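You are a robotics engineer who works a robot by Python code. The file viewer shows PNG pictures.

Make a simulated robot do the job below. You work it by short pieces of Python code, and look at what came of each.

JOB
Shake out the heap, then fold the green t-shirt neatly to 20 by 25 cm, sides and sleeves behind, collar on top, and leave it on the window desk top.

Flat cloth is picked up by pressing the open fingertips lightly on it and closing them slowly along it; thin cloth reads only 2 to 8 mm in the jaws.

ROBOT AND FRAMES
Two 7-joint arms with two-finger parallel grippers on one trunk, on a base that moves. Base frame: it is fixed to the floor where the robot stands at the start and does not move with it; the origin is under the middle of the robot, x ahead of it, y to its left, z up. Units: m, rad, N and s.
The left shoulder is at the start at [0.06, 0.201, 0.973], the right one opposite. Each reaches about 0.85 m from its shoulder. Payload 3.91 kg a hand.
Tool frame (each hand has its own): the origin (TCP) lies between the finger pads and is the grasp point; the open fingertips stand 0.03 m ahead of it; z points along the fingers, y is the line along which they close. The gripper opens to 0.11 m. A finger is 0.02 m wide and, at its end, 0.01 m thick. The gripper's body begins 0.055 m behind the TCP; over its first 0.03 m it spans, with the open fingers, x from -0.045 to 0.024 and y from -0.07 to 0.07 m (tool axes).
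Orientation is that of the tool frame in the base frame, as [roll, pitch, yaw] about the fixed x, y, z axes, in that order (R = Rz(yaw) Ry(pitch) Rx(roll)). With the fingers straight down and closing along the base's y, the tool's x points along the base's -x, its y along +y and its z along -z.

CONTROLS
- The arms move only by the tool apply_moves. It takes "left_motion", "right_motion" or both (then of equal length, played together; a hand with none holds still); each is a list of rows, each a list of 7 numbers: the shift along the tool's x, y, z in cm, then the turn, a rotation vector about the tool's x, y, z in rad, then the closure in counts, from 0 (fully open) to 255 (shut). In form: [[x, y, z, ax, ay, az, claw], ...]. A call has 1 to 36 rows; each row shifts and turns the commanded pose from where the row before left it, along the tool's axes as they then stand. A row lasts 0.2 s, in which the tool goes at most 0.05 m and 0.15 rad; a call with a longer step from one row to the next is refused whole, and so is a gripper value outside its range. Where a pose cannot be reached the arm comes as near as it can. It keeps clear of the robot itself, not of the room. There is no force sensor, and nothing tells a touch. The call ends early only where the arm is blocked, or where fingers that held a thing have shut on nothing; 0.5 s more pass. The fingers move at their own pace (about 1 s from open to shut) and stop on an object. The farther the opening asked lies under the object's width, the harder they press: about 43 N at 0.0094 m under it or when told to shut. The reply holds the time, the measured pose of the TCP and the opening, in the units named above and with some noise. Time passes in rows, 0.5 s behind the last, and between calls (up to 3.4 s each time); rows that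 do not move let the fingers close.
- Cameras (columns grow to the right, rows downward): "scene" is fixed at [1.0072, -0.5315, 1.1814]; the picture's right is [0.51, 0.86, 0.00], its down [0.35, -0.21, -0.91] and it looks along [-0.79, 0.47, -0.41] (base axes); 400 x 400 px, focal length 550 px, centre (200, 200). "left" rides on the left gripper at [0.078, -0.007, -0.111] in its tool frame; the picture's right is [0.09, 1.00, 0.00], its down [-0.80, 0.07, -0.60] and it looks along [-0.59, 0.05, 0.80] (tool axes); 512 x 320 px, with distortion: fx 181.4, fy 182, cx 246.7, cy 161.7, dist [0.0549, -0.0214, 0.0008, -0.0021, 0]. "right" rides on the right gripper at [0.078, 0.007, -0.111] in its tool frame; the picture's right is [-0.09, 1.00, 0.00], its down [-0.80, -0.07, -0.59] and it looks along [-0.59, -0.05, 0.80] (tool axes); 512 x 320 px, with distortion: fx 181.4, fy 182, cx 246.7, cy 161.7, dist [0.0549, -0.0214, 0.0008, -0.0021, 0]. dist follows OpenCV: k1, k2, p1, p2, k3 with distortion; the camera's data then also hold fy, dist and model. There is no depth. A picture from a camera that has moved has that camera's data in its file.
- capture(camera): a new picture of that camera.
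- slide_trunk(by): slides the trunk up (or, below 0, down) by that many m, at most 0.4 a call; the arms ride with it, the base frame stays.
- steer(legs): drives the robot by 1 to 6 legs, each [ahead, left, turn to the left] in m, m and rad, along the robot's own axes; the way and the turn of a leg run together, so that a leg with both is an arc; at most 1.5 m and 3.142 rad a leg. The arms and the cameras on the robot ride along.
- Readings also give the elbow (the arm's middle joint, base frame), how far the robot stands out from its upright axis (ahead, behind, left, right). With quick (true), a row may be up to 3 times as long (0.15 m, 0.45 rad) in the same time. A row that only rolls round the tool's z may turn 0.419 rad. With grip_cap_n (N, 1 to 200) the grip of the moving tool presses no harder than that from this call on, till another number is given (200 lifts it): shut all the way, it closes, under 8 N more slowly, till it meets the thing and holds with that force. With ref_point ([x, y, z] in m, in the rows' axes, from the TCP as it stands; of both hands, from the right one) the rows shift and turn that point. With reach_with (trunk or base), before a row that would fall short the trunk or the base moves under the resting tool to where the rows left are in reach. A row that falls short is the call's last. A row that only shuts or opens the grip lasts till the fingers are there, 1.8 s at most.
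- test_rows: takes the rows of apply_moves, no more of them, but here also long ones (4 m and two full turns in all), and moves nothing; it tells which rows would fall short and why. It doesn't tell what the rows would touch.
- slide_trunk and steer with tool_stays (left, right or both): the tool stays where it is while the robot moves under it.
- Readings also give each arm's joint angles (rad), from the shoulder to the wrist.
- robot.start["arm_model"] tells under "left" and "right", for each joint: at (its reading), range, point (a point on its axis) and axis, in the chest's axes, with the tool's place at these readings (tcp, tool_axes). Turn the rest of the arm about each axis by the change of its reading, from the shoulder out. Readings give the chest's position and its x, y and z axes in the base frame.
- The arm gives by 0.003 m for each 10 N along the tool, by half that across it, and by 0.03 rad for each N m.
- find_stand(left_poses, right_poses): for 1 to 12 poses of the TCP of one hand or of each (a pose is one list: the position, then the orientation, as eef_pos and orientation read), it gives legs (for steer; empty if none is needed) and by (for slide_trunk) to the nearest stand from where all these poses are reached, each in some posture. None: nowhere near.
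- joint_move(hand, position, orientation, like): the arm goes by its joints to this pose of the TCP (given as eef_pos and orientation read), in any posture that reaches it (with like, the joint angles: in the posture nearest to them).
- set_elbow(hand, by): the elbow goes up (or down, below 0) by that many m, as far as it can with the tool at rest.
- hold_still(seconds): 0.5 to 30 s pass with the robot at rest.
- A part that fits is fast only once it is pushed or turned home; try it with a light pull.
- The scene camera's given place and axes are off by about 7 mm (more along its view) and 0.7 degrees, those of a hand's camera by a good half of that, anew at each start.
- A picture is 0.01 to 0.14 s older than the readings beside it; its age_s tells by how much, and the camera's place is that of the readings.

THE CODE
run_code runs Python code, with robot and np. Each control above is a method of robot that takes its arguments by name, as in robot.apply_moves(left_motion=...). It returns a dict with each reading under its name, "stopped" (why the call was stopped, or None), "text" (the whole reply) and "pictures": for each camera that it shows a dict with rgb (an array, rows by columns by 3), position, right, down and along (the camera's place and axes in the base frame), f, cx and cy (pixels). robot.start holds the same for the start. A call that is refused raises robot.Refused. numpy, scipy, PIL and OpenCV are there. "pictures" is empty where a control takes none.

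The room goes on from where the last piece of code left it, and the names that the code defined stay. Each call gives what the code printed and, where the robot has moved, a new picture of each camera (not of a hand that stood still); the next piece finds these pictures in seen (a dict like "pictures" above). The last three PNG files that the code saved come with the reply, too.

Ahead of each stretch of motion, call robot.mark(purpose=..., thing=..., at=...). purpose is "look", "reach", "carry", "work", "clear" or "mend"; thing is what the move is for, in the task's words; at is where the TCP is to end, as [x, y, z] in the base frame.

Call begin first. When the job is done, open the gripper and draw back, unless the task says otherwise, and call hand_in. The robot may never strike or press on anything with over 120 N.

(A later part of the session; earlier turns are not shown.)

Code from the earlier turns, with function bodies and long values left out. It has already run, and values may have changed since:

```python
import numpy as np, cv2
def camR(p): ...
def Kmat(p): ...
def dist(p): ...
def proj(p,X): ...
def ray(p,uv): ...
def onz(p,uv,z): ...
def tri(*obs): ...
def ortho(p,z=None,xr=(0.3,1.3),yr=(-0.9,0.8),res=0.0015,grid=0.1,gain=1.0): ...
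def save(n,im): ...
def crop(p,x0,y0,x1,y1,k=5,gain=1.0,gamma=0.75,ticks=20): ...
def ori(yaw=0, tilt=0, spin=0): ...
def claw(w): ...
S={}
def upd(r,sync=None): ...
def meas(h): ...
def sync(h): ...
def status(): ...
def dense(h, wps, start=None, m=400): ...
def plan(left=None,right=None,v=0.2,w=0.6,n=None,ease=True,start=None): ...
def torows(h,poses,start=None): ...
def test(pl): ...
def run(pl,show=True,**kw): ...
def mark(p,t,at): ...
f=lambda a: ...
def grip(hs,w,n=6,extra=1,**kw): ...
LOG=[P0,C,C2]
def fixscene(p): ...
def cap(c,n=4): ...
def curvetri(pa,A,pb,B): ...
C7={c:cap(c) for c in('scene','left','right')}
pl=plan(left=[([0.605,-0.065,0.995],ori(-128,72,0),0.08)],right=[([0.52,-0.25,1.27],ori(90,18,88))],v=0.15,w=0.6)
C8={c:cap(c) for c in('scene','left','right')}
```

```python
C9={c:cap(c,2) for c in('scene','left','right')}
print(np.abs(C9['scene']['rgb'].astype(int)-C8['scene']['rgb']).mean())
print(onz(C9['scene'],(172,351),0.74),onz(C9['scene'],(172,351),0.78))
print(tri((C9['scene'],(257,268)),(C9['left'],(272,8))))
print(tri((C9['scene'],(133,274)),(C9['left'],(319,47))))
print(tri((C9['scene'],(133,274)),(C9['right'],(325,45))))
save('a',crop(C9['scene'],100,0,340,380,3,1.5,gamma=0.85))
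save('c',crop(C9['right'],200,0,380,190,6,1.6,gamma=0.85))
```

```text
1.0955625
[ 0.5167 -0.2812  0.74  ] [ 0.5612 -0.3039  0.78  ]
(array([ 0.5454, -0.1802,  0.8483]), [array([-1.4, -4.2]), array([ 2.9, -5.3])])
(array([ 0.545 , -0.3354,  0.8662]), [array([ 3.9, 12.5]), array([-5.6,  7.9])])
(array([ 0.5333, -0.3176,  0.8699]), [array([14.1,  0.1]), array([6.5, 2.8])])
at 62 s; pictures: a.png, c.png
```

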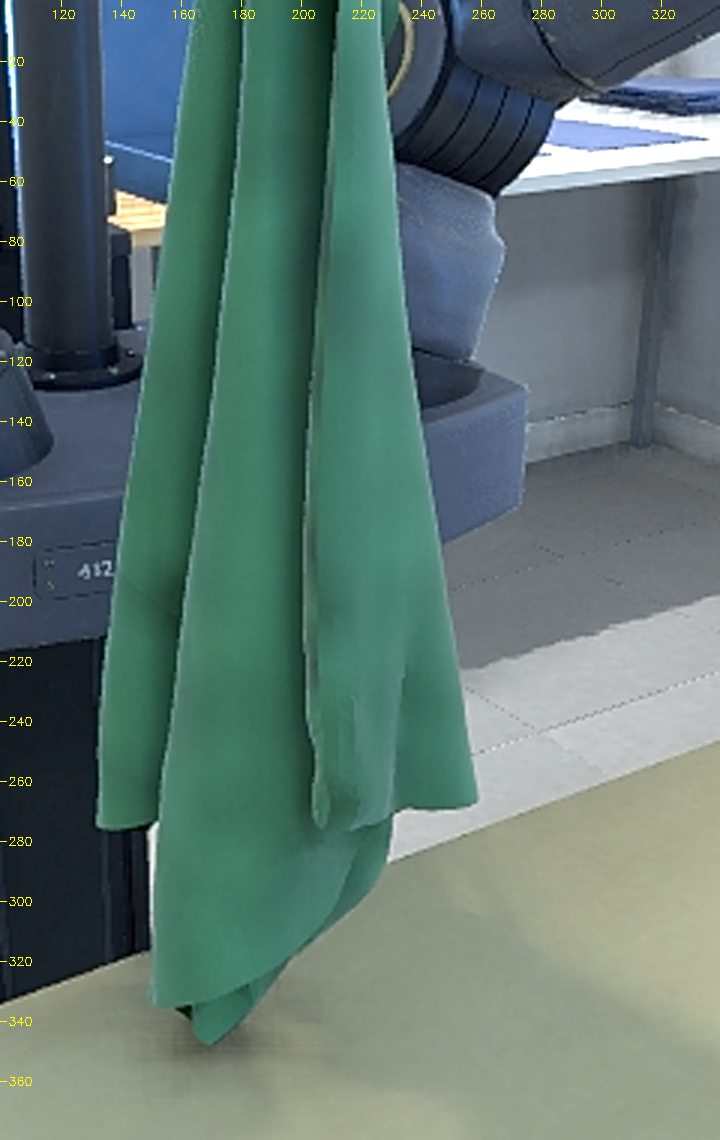

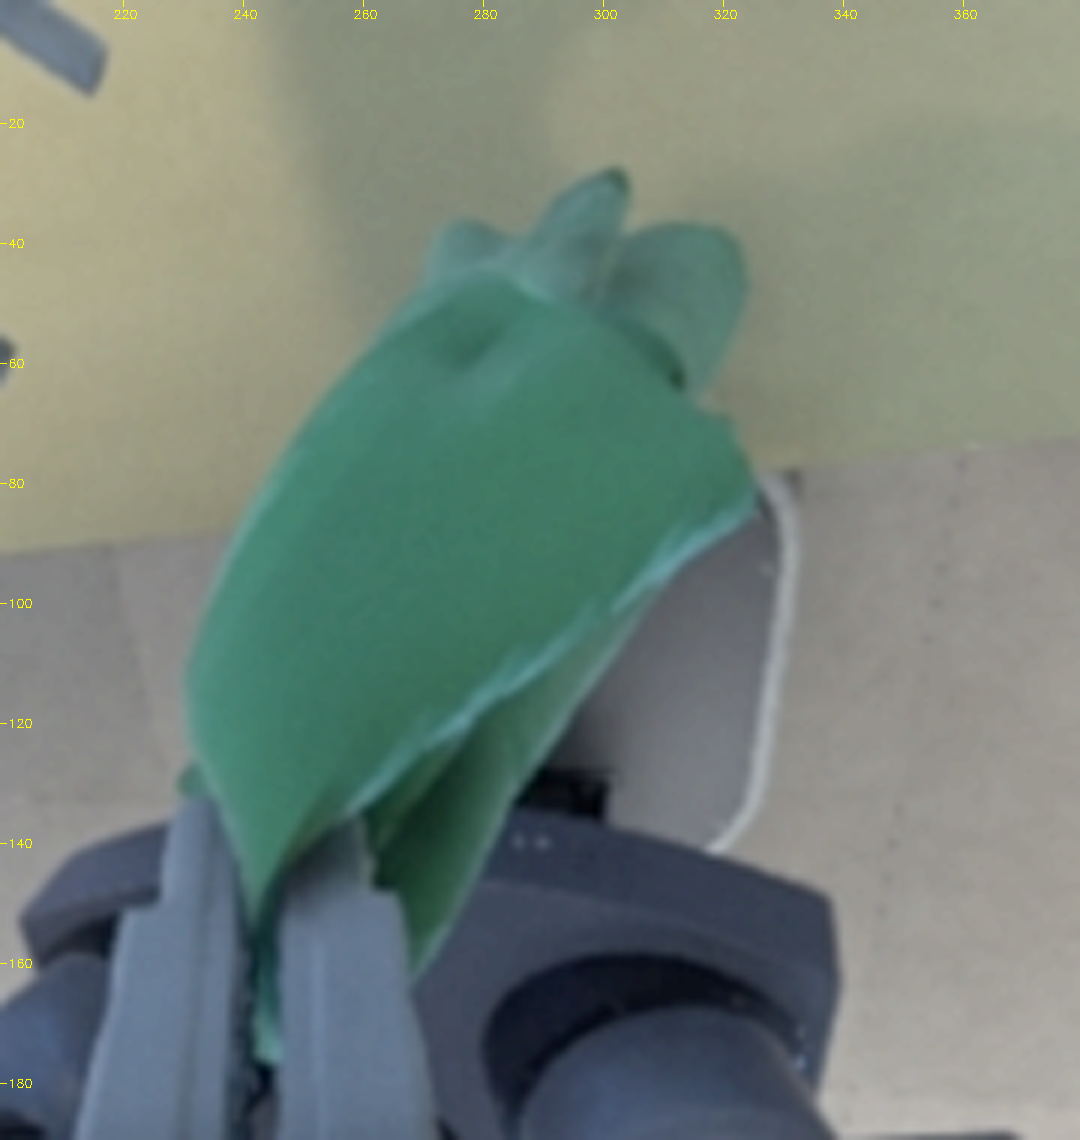

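```python
mark('mend','green t-shirt, turn the other shoulder toward the left hand',[0.52,-0.25,1.30])
pl=plan(left=[([0.595,-0.055,1.01],ori(-120,72,0),0.08)],right=[([0.52,-0.25,1.305],ori(90,20,-15))],v=0.15,w=0.55)
test(pl); run(pl)
C8={c:cap(c) for c in('scene','left','right')}; LOG.append(C8)
save('a',crop(C8['scene'],130,0,370,330,4,1.5,gamma=0.85))
save('b',crop(C8['left'],150,0,350,200,6,1.6,gamma=0.85))
```

```text
every row is in reach
left [ 0.5944 -0.0568  1.0096] cmd-meas [0.0006 0.0018 0.0004] dR 0.011 open 0.08 q [0.161, 0.908, 0.087, 1.314, 0.613, 1.642, -2.251]
right [ 0.5191 -0.2496  1.3057] cmd-meas [ 0.0009 -0.0004 -0.0007] dR 0.003 open 0.0039 q [-0.62, 0.22, -0.185, 1.162, 0.04, 1.759, -0.862]
t 65.6 stopped None base [0.1167, -0.1501, 0.0] chest [0.1215, -0.1496, 1.0731]
at 66 s; pictures: scene, right, left, a.png, b.png
```

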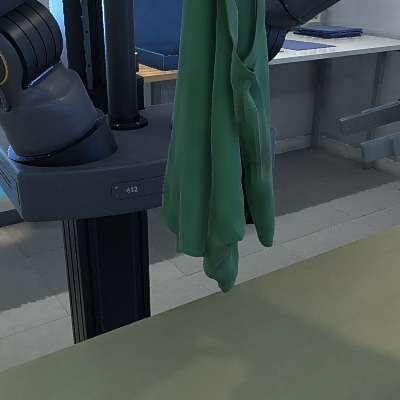

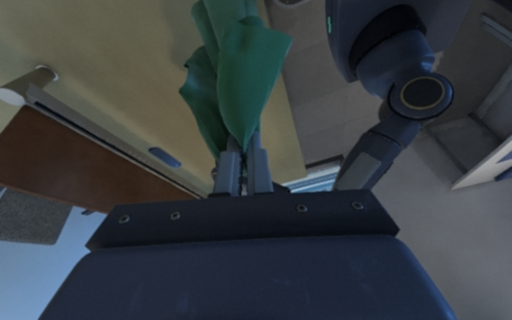

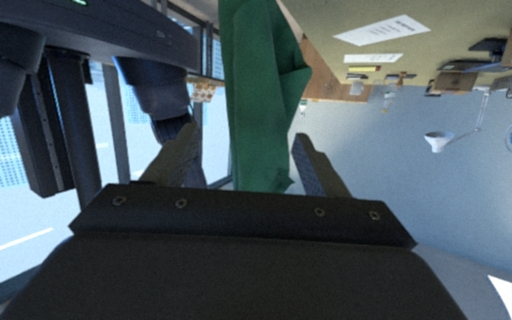

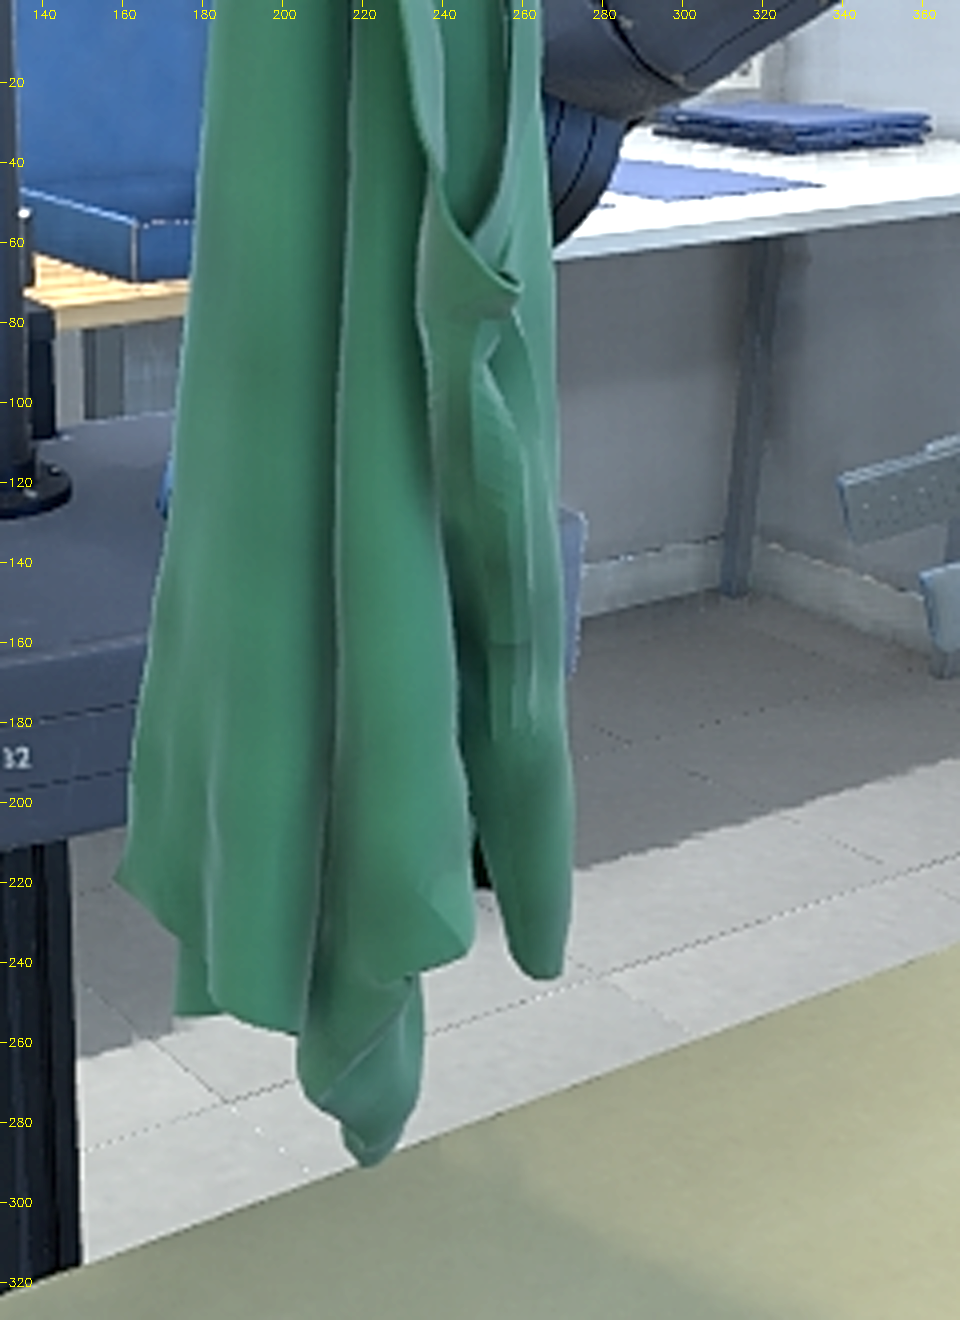

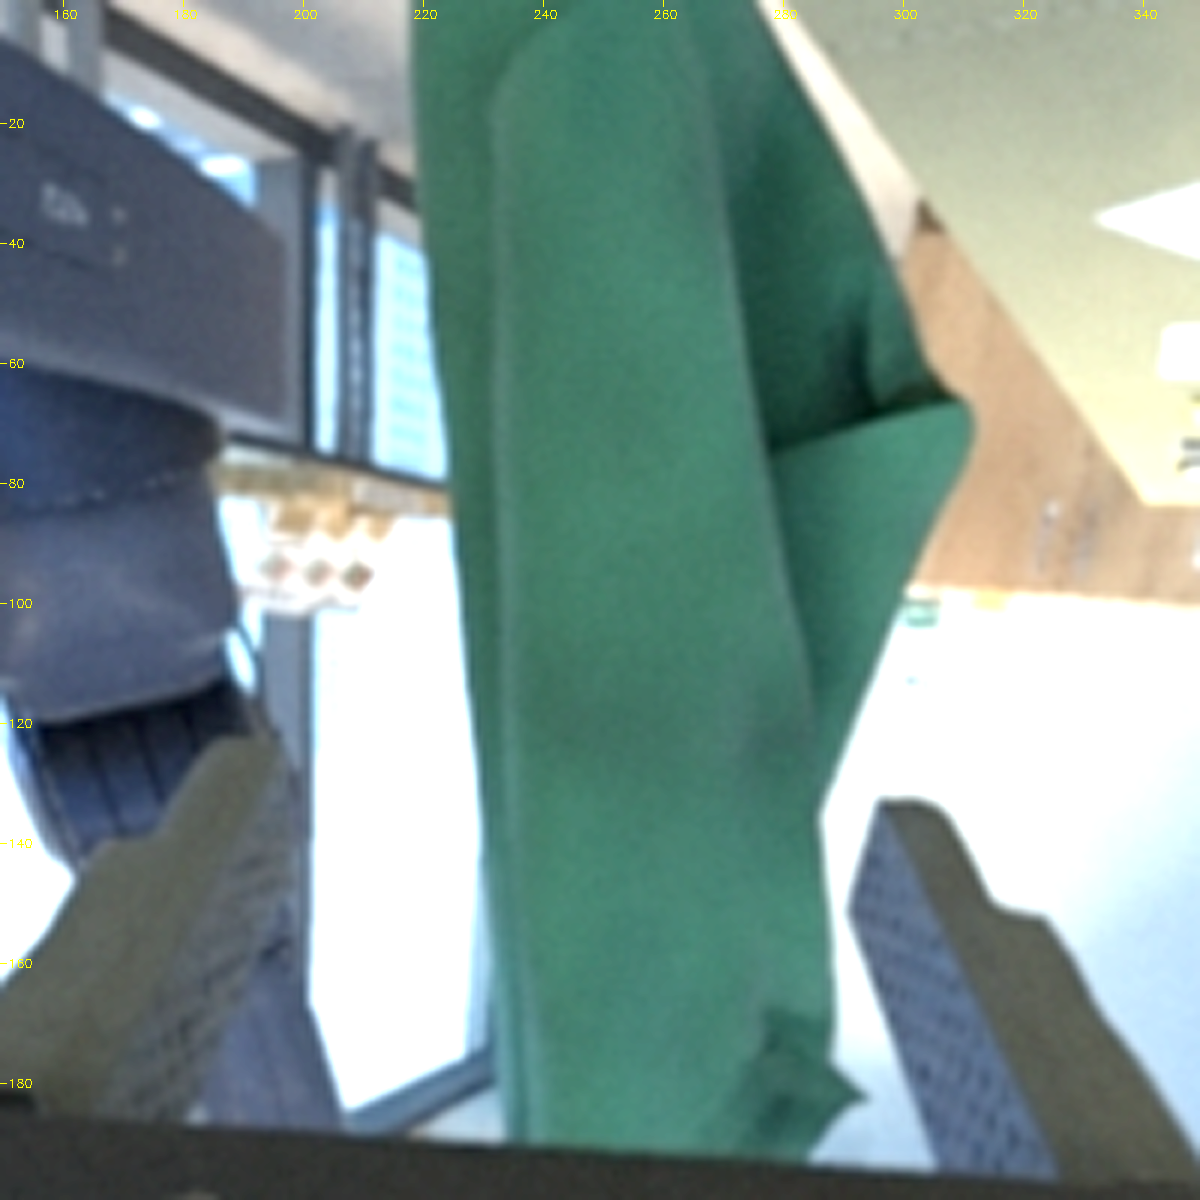

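```python
print(tri((C8['scene'],(259,73)),(C8['left'],(293,182))))
curvetri(C8['scene'],[(254,110),(256,140),(256,161),(254,190),(256,225),(263,243)],C8['left'],[(262,0),(268,20),(273,55),(279,85),(285,120),(287,140),(289,170)])
print('fold')
curvetri(C8['scene'],[(268,110),(270,161),(272,200),(270,240)],C8['left'],[(240,3),(232,20),(232,60),(234,120),(238,180)])
print(tri((C8['scene'],(247,235)),(C8['left'],(311,68))))
for yaw,x,z in((130,0.5,1.29),(145,0.49,1.29),(155,0.48,1.285)):
  for ly in(-140,-150):
    RL=ori(ly,74,0); e=np.array([x+0.04,-0.17,0.985])
    pl=plan(left=[(e-RL.apply([0,0,0.13]),RL,0.06)],right=[([x,-0.22,z],ori(yaw,20,-15))],v=0.15,w=0.55)
    print(yaw,ly,end=' ');test(pl)
```

```text
(array([ 0.5985, -0.2263,  1.0893]), [array([ 0.4, -1. ]), array([ 0.1, -0.6])])
(254, 110) [ 0.5851 -0.2209  1.0502] [288. 158.] [array([-0.1,  0.2]), array([-0. ,  0.1])]
(256, 140) [ 0.5797 -0.213   1.0174] [287. 138.] [array([-0. ,  0.1]), array([-0. ,  0.1])]
(256, 161) [ 0.5744 -0.2078  0.9924] [285. 121.] [array([-0. ,  0.3]), array([-0.1,  0.2])]
(254, 190) [ 0.5638 -0.201   0.9554] [280.  93.] [array([-0. , -0.2]), array([ 0.1, -0.2])]
(256, 225) [ 0.549  -0.1849  0.9027] [272.  45.] [array([0. , 0.1]), array([-0.1,  0.1])]
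(263, 243) [ 0.5428 -0.1686  0.8722] [265.   9.] [array([-0., -0.]), array([ 0. , -0.1])]
fold
(268, 110) [ 0.5238 -0.1564  1.0284] [236. 144.] [array([-0.1,  0.4]), array([-0.1,  0.3])]
(270, 161) [ 0.5208 -0.1472  0.9653] [233.  95.] [array([-0. ,  0.4]), array([-0.1,  0.3])]
(272, 200) [ 0.5201 -0.1404  0.9137] [232.  46.] [array([-0.,  0.]), array([-0.,  0.])]
(270, 240) [ 0.526  -0.1472  0.8687] [240.   3.] [array([-1.4, -4. ]), array([ 2.6, -5.6])]
(array([ 0.5927, -0.229 ,  0.9204]), [array([0. , 0.2]), array([-0.1,  0.1])])
130 -140 every row is in reach
130 -150 left hand would fall short: row 6, 7, 8 (row 6: joint 6 at its end (1 is at the shoulder); short by 0.005 m and 0.035 rad; no clear posture reaches the last pose from here; it does with the base 0.1 m ahead and 0.0 to the left; it does with the tool turned by [0.105, -0.367, 0.349] rad about the base axes; with reach_with the robot looks for a place from which the rows are in reach)
145 -140 every row is in reach
145 -150 left hand would fall short: row 8, 9, 10 (row 8: joint 6 at its end (1 is at the shoulder); short by 0.006 m and 0.052 rad; no clear posture reaches the last pose from here; it does with the base 0.1 m ahead and 0.0 to the left; it does with the tool turned by [0.052, -0.192, 0.175] rad about the base axes; with reach_with the robot looks for a place from which the rows are in reach)
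155 -140 every row is in reach
155 -150 left hand would fall short: row 10, 11 (row 10: joint 6 at its end (1 is at the shoulder); short by 0.004 m and 0.035 rad; no clear posture reaches the last pose from here; it does with the base 0.1 m ahead and 0.0 to the left; it does with the tool turned by [0.052, -0.192, 0.175] rad about the base axes; with reach_with the robot looks for a place from which the rows are in reach)
at 67 s; pictures: scene
```

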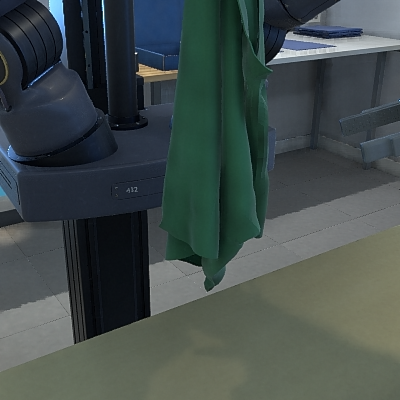

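```python
ims=[]
for i in range(6):
    ims.append(cap('scene',1)['rgb'][0:330,130:320]); r=robot.hold_still(seconds=1.0); upd(r)
ims.append(cap('scene',1)['rgb'][0:330,130:320])
save('a',(255*(np.clip(np.hstack(ims)/255*1.5,0,1))**0.85).astype(np.uint8)); print(S['clock'])
```

```text
73.5
at 74 s; pictures: scene, a.png
```

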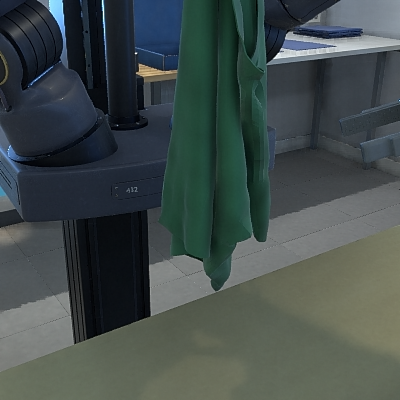

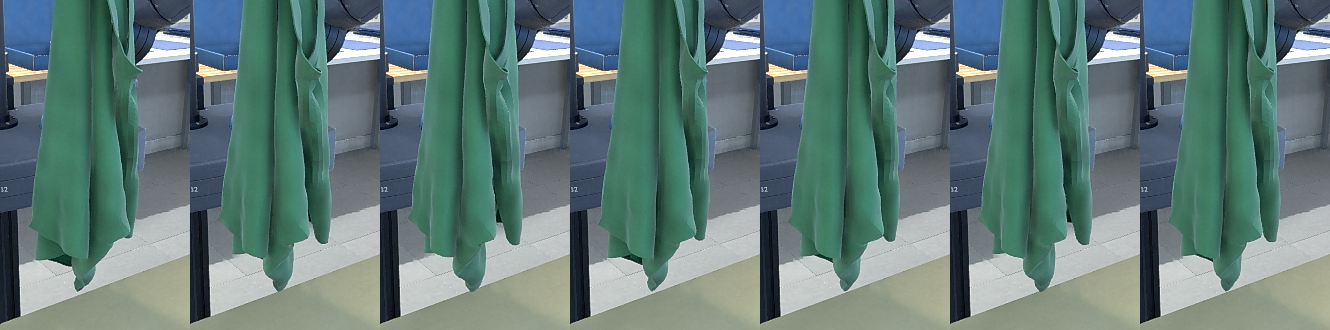

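```python
mark('work','green t-shirt, turn the shoulder edge toward the left hand',[0.5,-0.21,1.265])
RL=ori(-141,74,0)
pl=plan(left=[([0.585,-0.06,0.985],RL,0.07)],right=[([0.505,-0.215,1.268],ori(155,20,-15))],n=15,ease=False)
test(pl); run(pl)
r=robot.hold_still(seconds=2.0); upd(r)
C8={c:cap(c) for c in('scene','left')}; LOG.append(C8)
save('a',crop(C8['scene'],130,0,370,330,4,1.5,gamma=0.85))
save('b',crop(C8['left'],150,0,350,200,6,1.6,gamma=0.85))
```

```text
every row is in reach
left [ 0.5844 -0.0617  0.9845] cmd-meas [0.0006 0.0017 0.0005] dR 0.005 open 0.071 q [0.084, 1.101, 0.098, 1.084, 0.44, 1.916, -2.332]
right [ 0.5045 -0.2146  1.2684] cmd-meas [ 0.0005 -0.0004 -0.0004] dR 0.001 open 0.0039 q [-0.569, 0.424, -0.038, 1.08, 0.012, 2.005, -1.855]
t 77.0 stopped None base [0.1167, -0.1501, 0.0] chest [0.122, -0.1494, 1.0728]
at 79 s; pictures: scene, right, left, a.png, b.png
```

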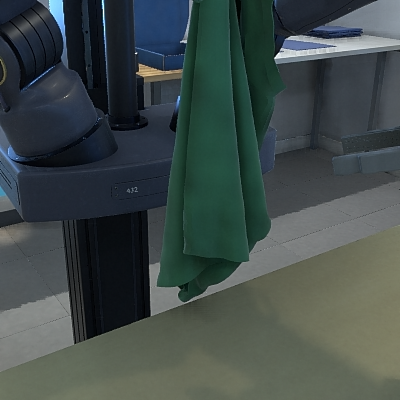

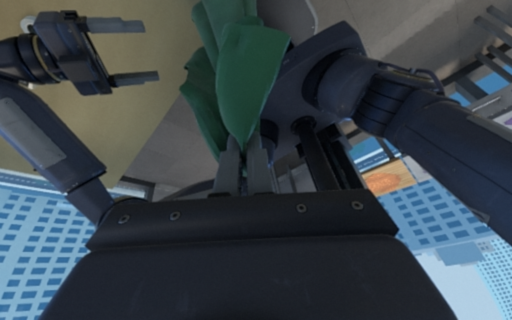

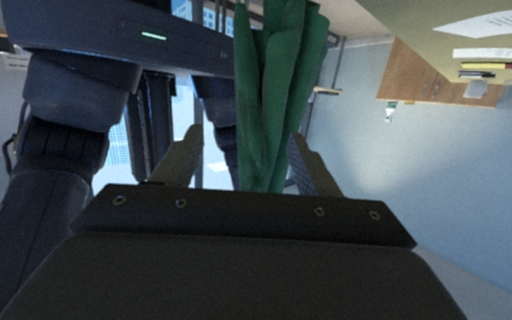

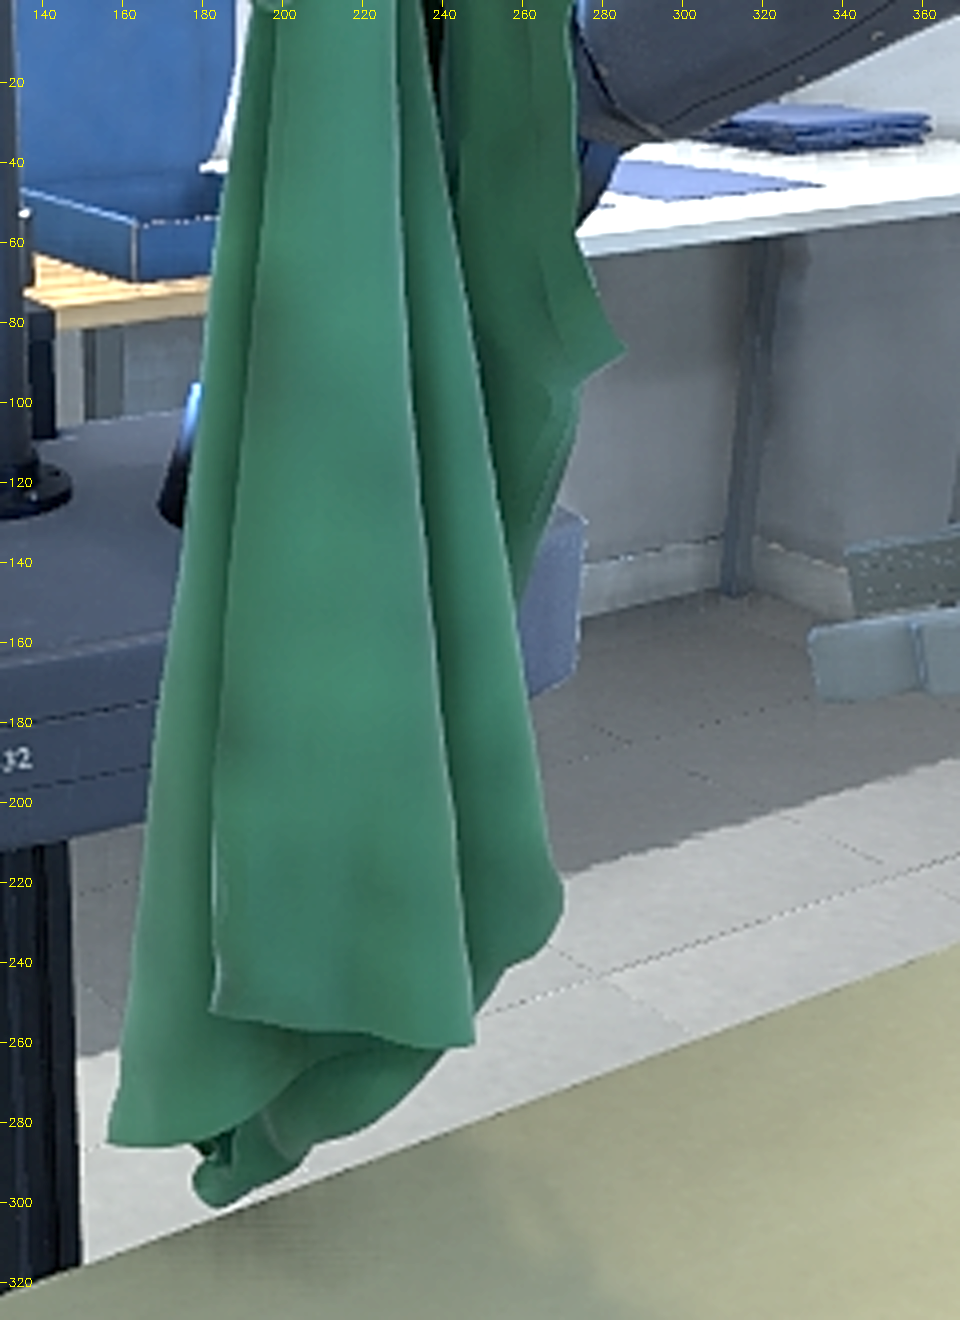

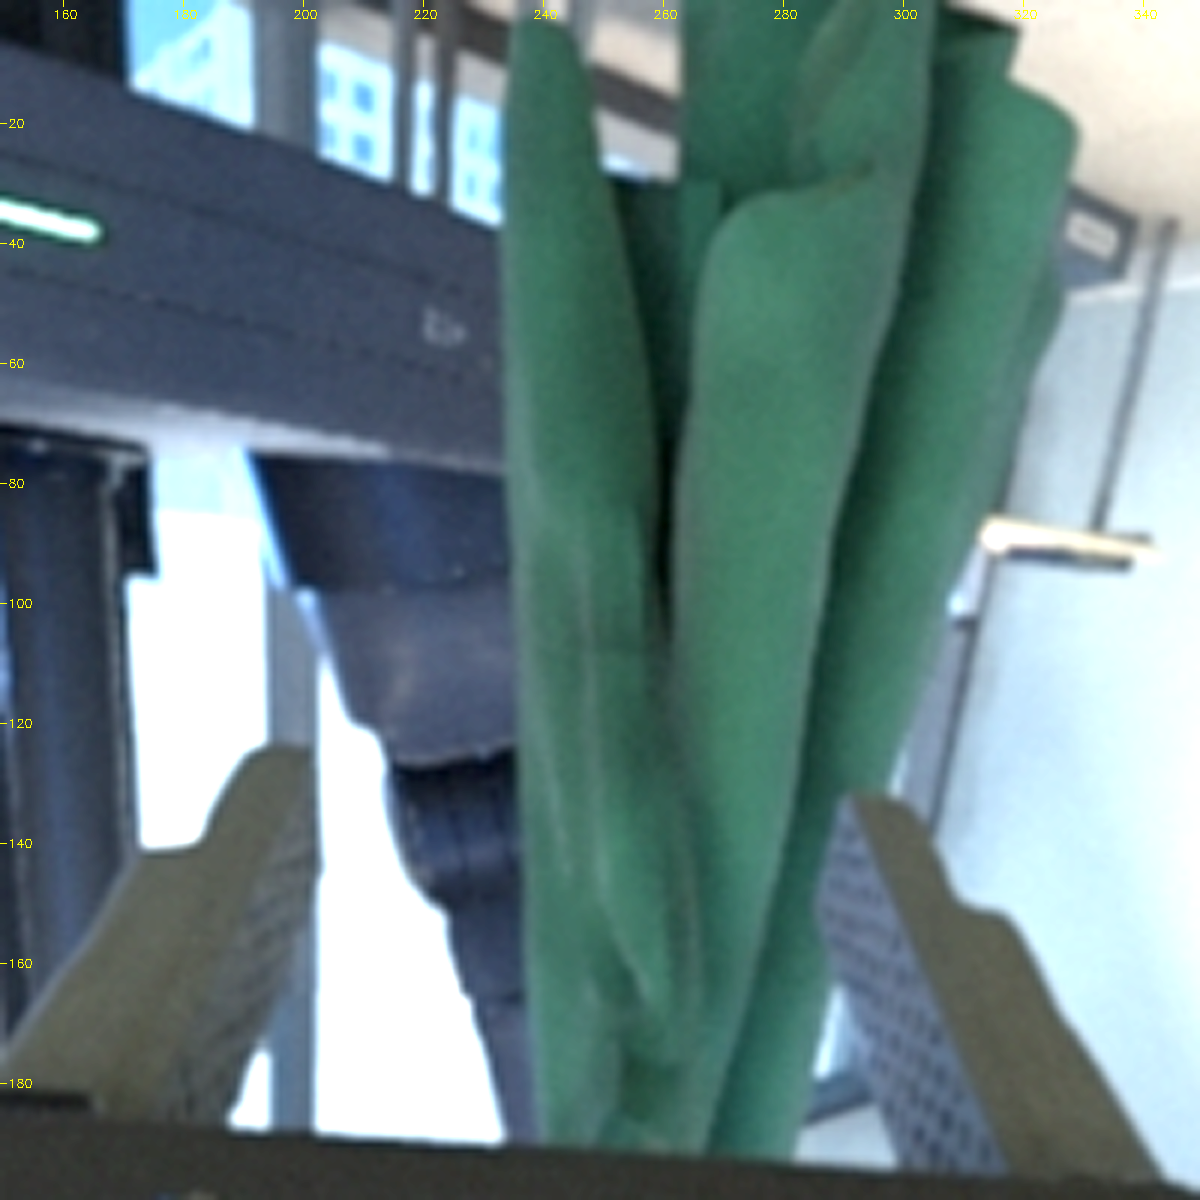

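```python
C9={c:cap(c,3) for c in('scene','left','right')}; LOG.append(C9)
print(np.abs(C9['scene']['rgb'].astype(int)-C8['scene']['rgb']).mean())
save('a',crop(C9['scene'],200,40,330,260,6,1.6,gamma=0.85))
save('b',crop(C9['left'],200,0,330,200,6,1.6,gamma=0.85))
save('c',crop(C9['right'],140,0,300,170,6,1.6,gamma=0.85))
```

```text
0.8765729166666667
at 79 s; pictures: a.png, b.png, c.png
```

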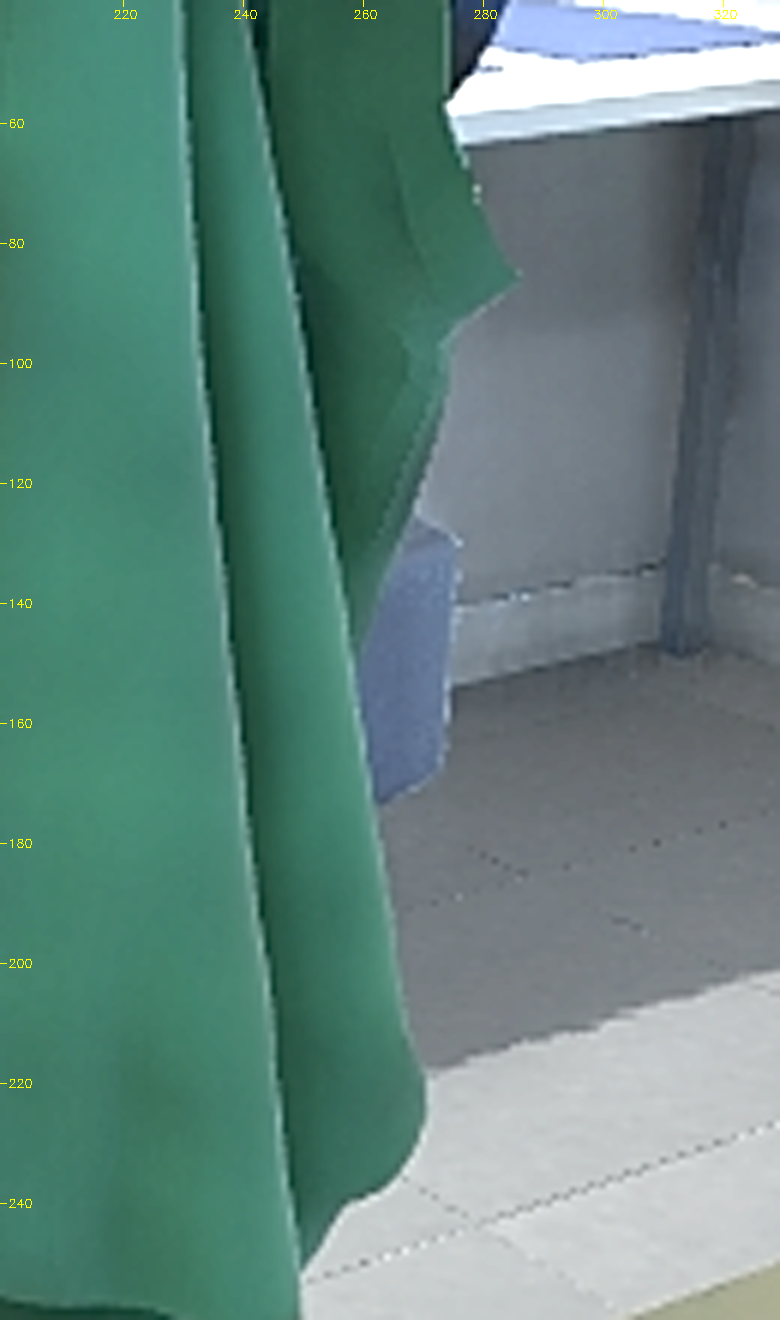

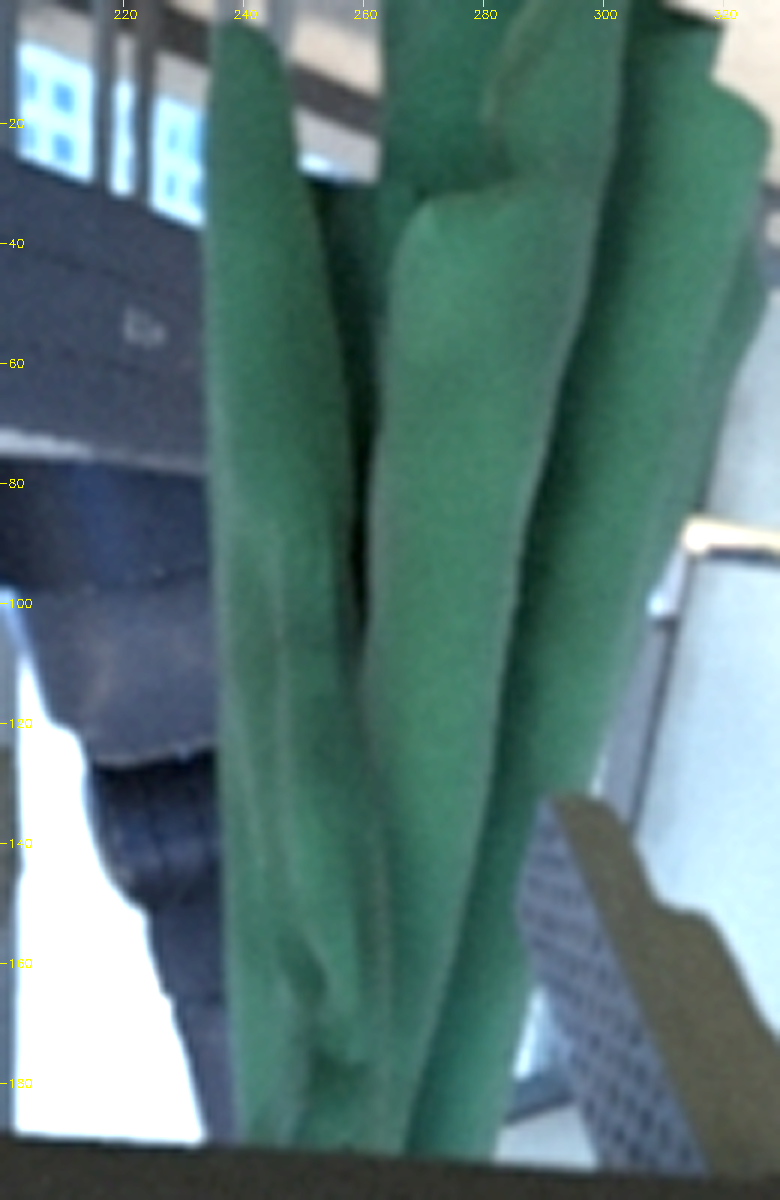

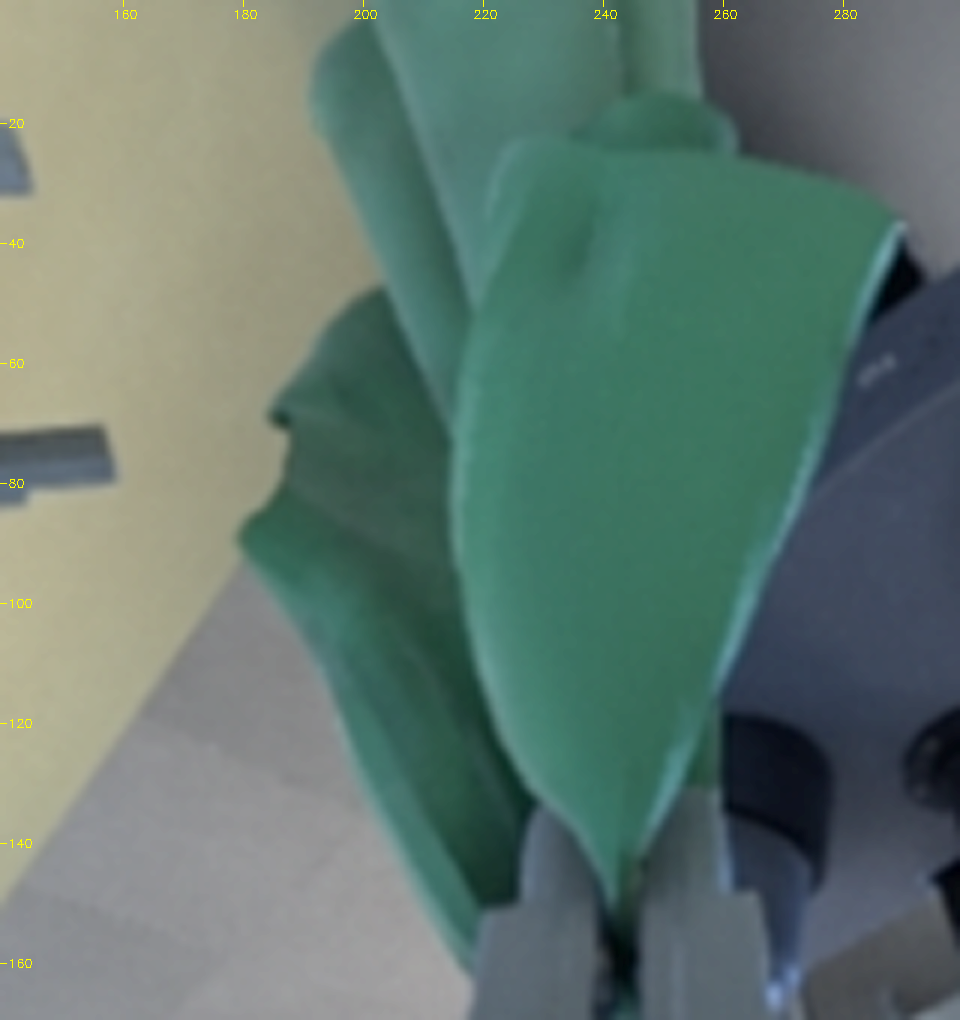

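```python
print(tri((C9['scene'],(285.5,86)),(C9['right'],(184,69))))
print(tri((C9['scene'],(285.5,86)),(C9['left'],(255,184))))
print('edge')
curvetri(C9['scene'],[(274,100),(272,112),(268,125),(263,138),(259,150)],C9['left'],[(246,20),(250,80),(251,110),(252,135),(255,155),(258,175)])
print('fold')
curvetri(C9['scene'],[(253,115),(258,150),(262,175),(266,200),(270,222)],C9['left'],[(277,35),(276,70),(273,100),(272,130),(268,165)])
print(C9['left']['position'])
for v in(60,85,108,130):
    d=ray(C9['left'],(249,v)); o=C9['left']['position']
    print(v,[(o+d*t/np.linalg.norm(d[:2])).round(3) for t in(0.24,0.255,0.27)])
```

```text
(array([ 0.5226, -0.1305,  1.0533]), [array([ 1.2, -0.3]), array([ 0.8, -0.3])])
(array([ 0.5252, -0.1346,  1.0534]), [array([-0.2,  0.3]), array([-0.1,  0.3])])
edge
(274, 100) [ 0.5176 -0.1438  1.0373] [257. 170.] [array([-0.1,  0.2]), array([-0.1,  0.2])]
(272, 112) [ 0.5134 -0.1424  1.0222] [256. 159.] [array([-0.1,  0.2]), array([-0.1,  0.2])]
(268, 125) [ 0.5073 -0.1423  1.0056] [254. 146.] [array([ 0. , -0.1]), array([ 0., -0.])]
(263, 138) [ 0.5001 -0.1432  0.988 ] [252. 132.] [array([ 0. , -0.1]), array([ 0. , -0.1])]
(259, 150) [ 0.4951 -0.1447  0.9719] [251. 120.] [array([ 0. , -0.2]), array([ 0.1, -0.1])]
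fold
(253, 115) [ 0.5137 -0.1693  1.0227] [269. 157.] [array([ 0. , -0.1]), array([ 0. , -0.1])]
(258, 150) [ 0.5175 -0.1631  0.9809] [272. 129.] [array([-0. ,  0.2]), array([-0.1,  0.2])]
(262, 175) [ 0.5191 -0.1567  0.9495] [273. 105.] [array([ 0. , -0.2]), array([ 0.1, -0.1])]
(266, 200) [ 0.522  -0.1511  0.9166] [276.  74.] [array([-0. ,  0.1]), array([-0.1,  0.1])]
(270, 222) [ 0.5236 -0.1443  0.886 ] [277.  41.] [array([0. , 0.2]), array([-0.1,  0.2])]
[0.6797 0.0246 0.9395]
60 [array([ 0.497, -0.131,  0.904]), array([ 0.485, -0.14 ,  0.902]), array([ 0.474, -0.15 ,  0.9  ])]
85 [array([ 0.498, -0.133,  0.93 ]), array([ 0.487, -0.142,  0.929]), array([ 0.476, -0.152,  0.929])]
108 [array([ 0.5  , -0.134,  0.956]), array([ 0.489, -0.144,  0.957]), array([ 0.477, -0.154,  0.959])]
130 [array([ 0.502, -0.136,  0.984]), array([ 0.49 , -0.146,  0.987]), array([ 0.479, -0.156,  0.99 ])]
at 79 s; pictures: none, as the robot has not moved
```

```python
p,R=meas('left')
for q in([0.01,0.0355,0.03],[0.01,-0.0355,0.03],[-0.01,0.0355,0.03],[-0.01,-0.0355,0.03],[0.01,0,0.03]): print(q,proj(C9['left'],p+R.apply(q)))
E=np.array([0.4955,-0.1445,0.975]); RL=ori(-138,78,0); ee=RL.apply([0,1,0]); dd=RL.apply([0,0,1]); print(ee,dd)
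def tcpL(d,e): return E+dd*(d-0.03)+ee*e
mark('reach','green t-shirt, other shoulder',tcpL(0.025,-0.005))
pl=plan(left=[(tcpL(-0.04,-0.014),RL,0.045),(tcpL(-0.008,-0.015),RL,0.045)],v=0.07)
test(pl); run(pl)
C10={c:cap(c,2) for c in('scene','left','right')}; LOG.append(C10)
save('a',crop(C10['scene'],200,40,330,260,4,1.6,gamma=0.85))
save('b',crop(C10['left'],180,40,330,200,6,1.6,gamma=0.85))
save('c',crop(C10['right'],140,0,300,170,6,1.6,gamma=0.85))
```

```text
[0.01, 0.0355, 0.03] [[288.6612 131.4146]]
[0.01, -0.0355, 0.03] [[205.1569 124.6708]]
[-0.01, 0.0355, 0.03] [[283.7544 150.9654]]
[-0.01, -0.0355, 0.03] [[206.279  145.2182]]
[0.01, 0, 0.03] [[247.4965 128.1735]]
[ 0.6691 -0.7431  0.    ] [-0.7269 -0.6545 -0.2079]
every row is in reach
left [ 0.5123 -0.1104  0.9829] cmd-meas [0.0008 0.0019 0.    ] dR 0.006 open 0.0452 q [0.059, 0.988, 0.124, 1.47, 0.534, 1.665, -2.391]
right [ 0.5044 -0.2147  1.2684] cmd-meas [ 0.0006 -0.0003 -0.0004] dR 0.003 open 0.0039 q [-0.569, 0.424, -0.04, 1.077, 0.012, 2.007, -1.854]
t 81.3 stopped None base [0.1167, -0.1501, 0.0] chest [0.1217, -0.1496, 1.0724]
at 81 s; pictures: scene, left, a.png, b.png, c.png
```

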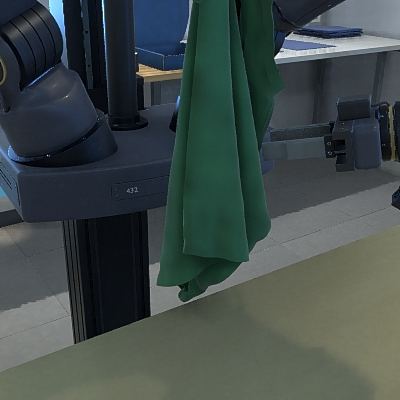

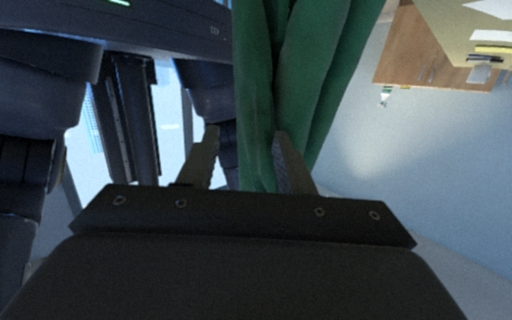

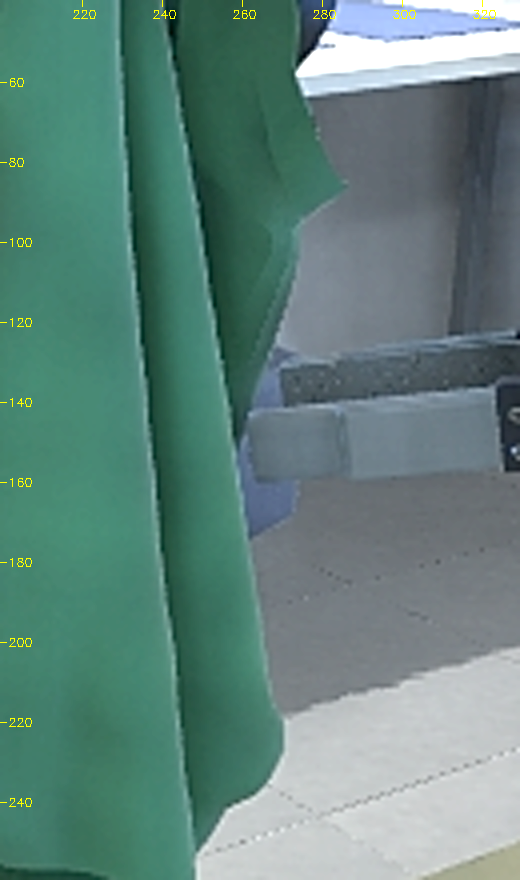

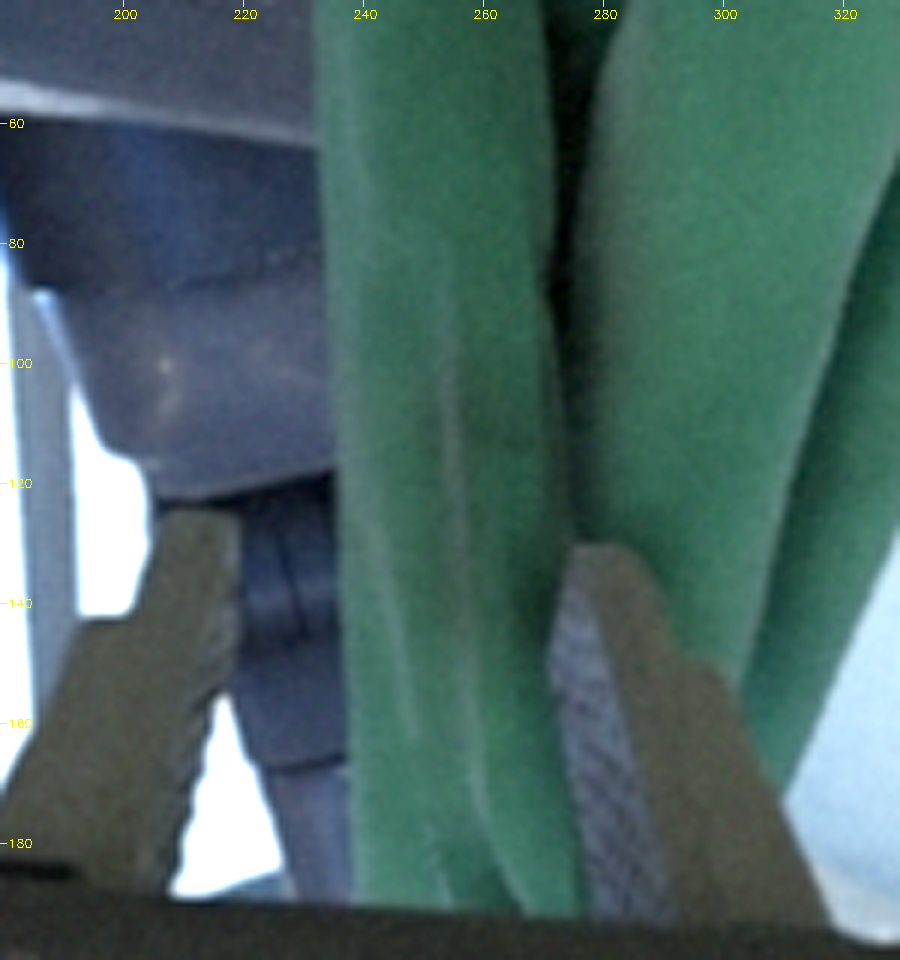

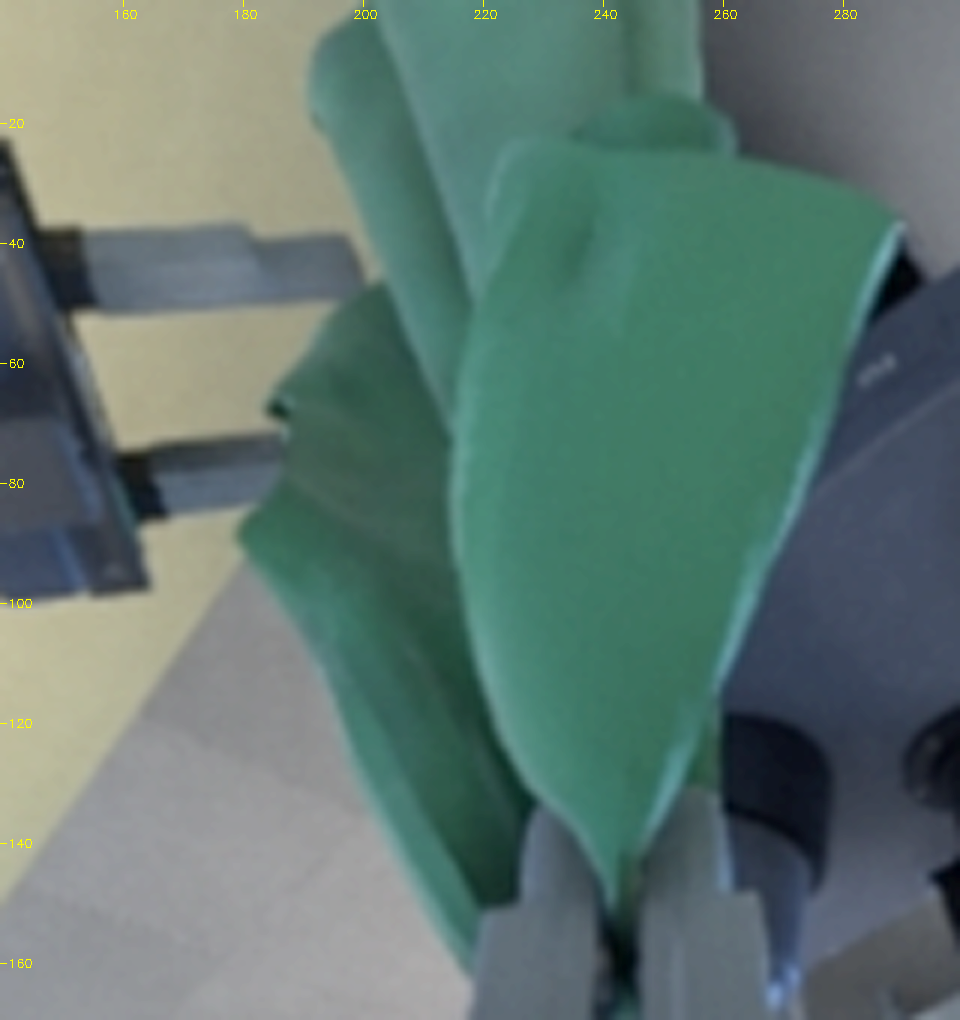

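```python
E=E+[-0.002,-0.001,-0.008]
pl=plan(left=[(tcpL(0.006,-0.012),RL,0.045),(tcpL(0.028,-0.009),RL,0.045)],v=0.05)
run(pl)
C10={c:cap(c,2) for c in('scene','left','right')}; LOG.append(C10)
save('a',crop(C10['scene'],200,40,330,260,4,1.6,gamma=0.85))
save('b',crop(C10['left'],180,40,330,200,6,1.6,gamma=0.85))
save('c',crop(C10['right'],140,0,300,170,6,1.6,gamma=0.85))
```

```text
left [ 0.4883 -0.1391  0.9677] cmd-meas [ 0.0006  0.0016 -0.0003] dR 0.007 open 0.0452 q [0.03, 1.007, 0.145, 1.555, 0.553, 1.552, -2.414]
right [ 0.5043 -0.2148  1.2684] cmd-meas [ 0.0007 -0.0002 -0.0004] dR 0.003 open 0.0039 q [-0.569, 0.424, -0.04, 1.077, 0.012, 2.007, -1.854]
t 82.7 stopped None base [0.1167, -0.1501, 0.0] chest [0.1216, -0.1496, 1.0724]
at 83 s; pictures: scene, left, a.png, b.png, c.png
```

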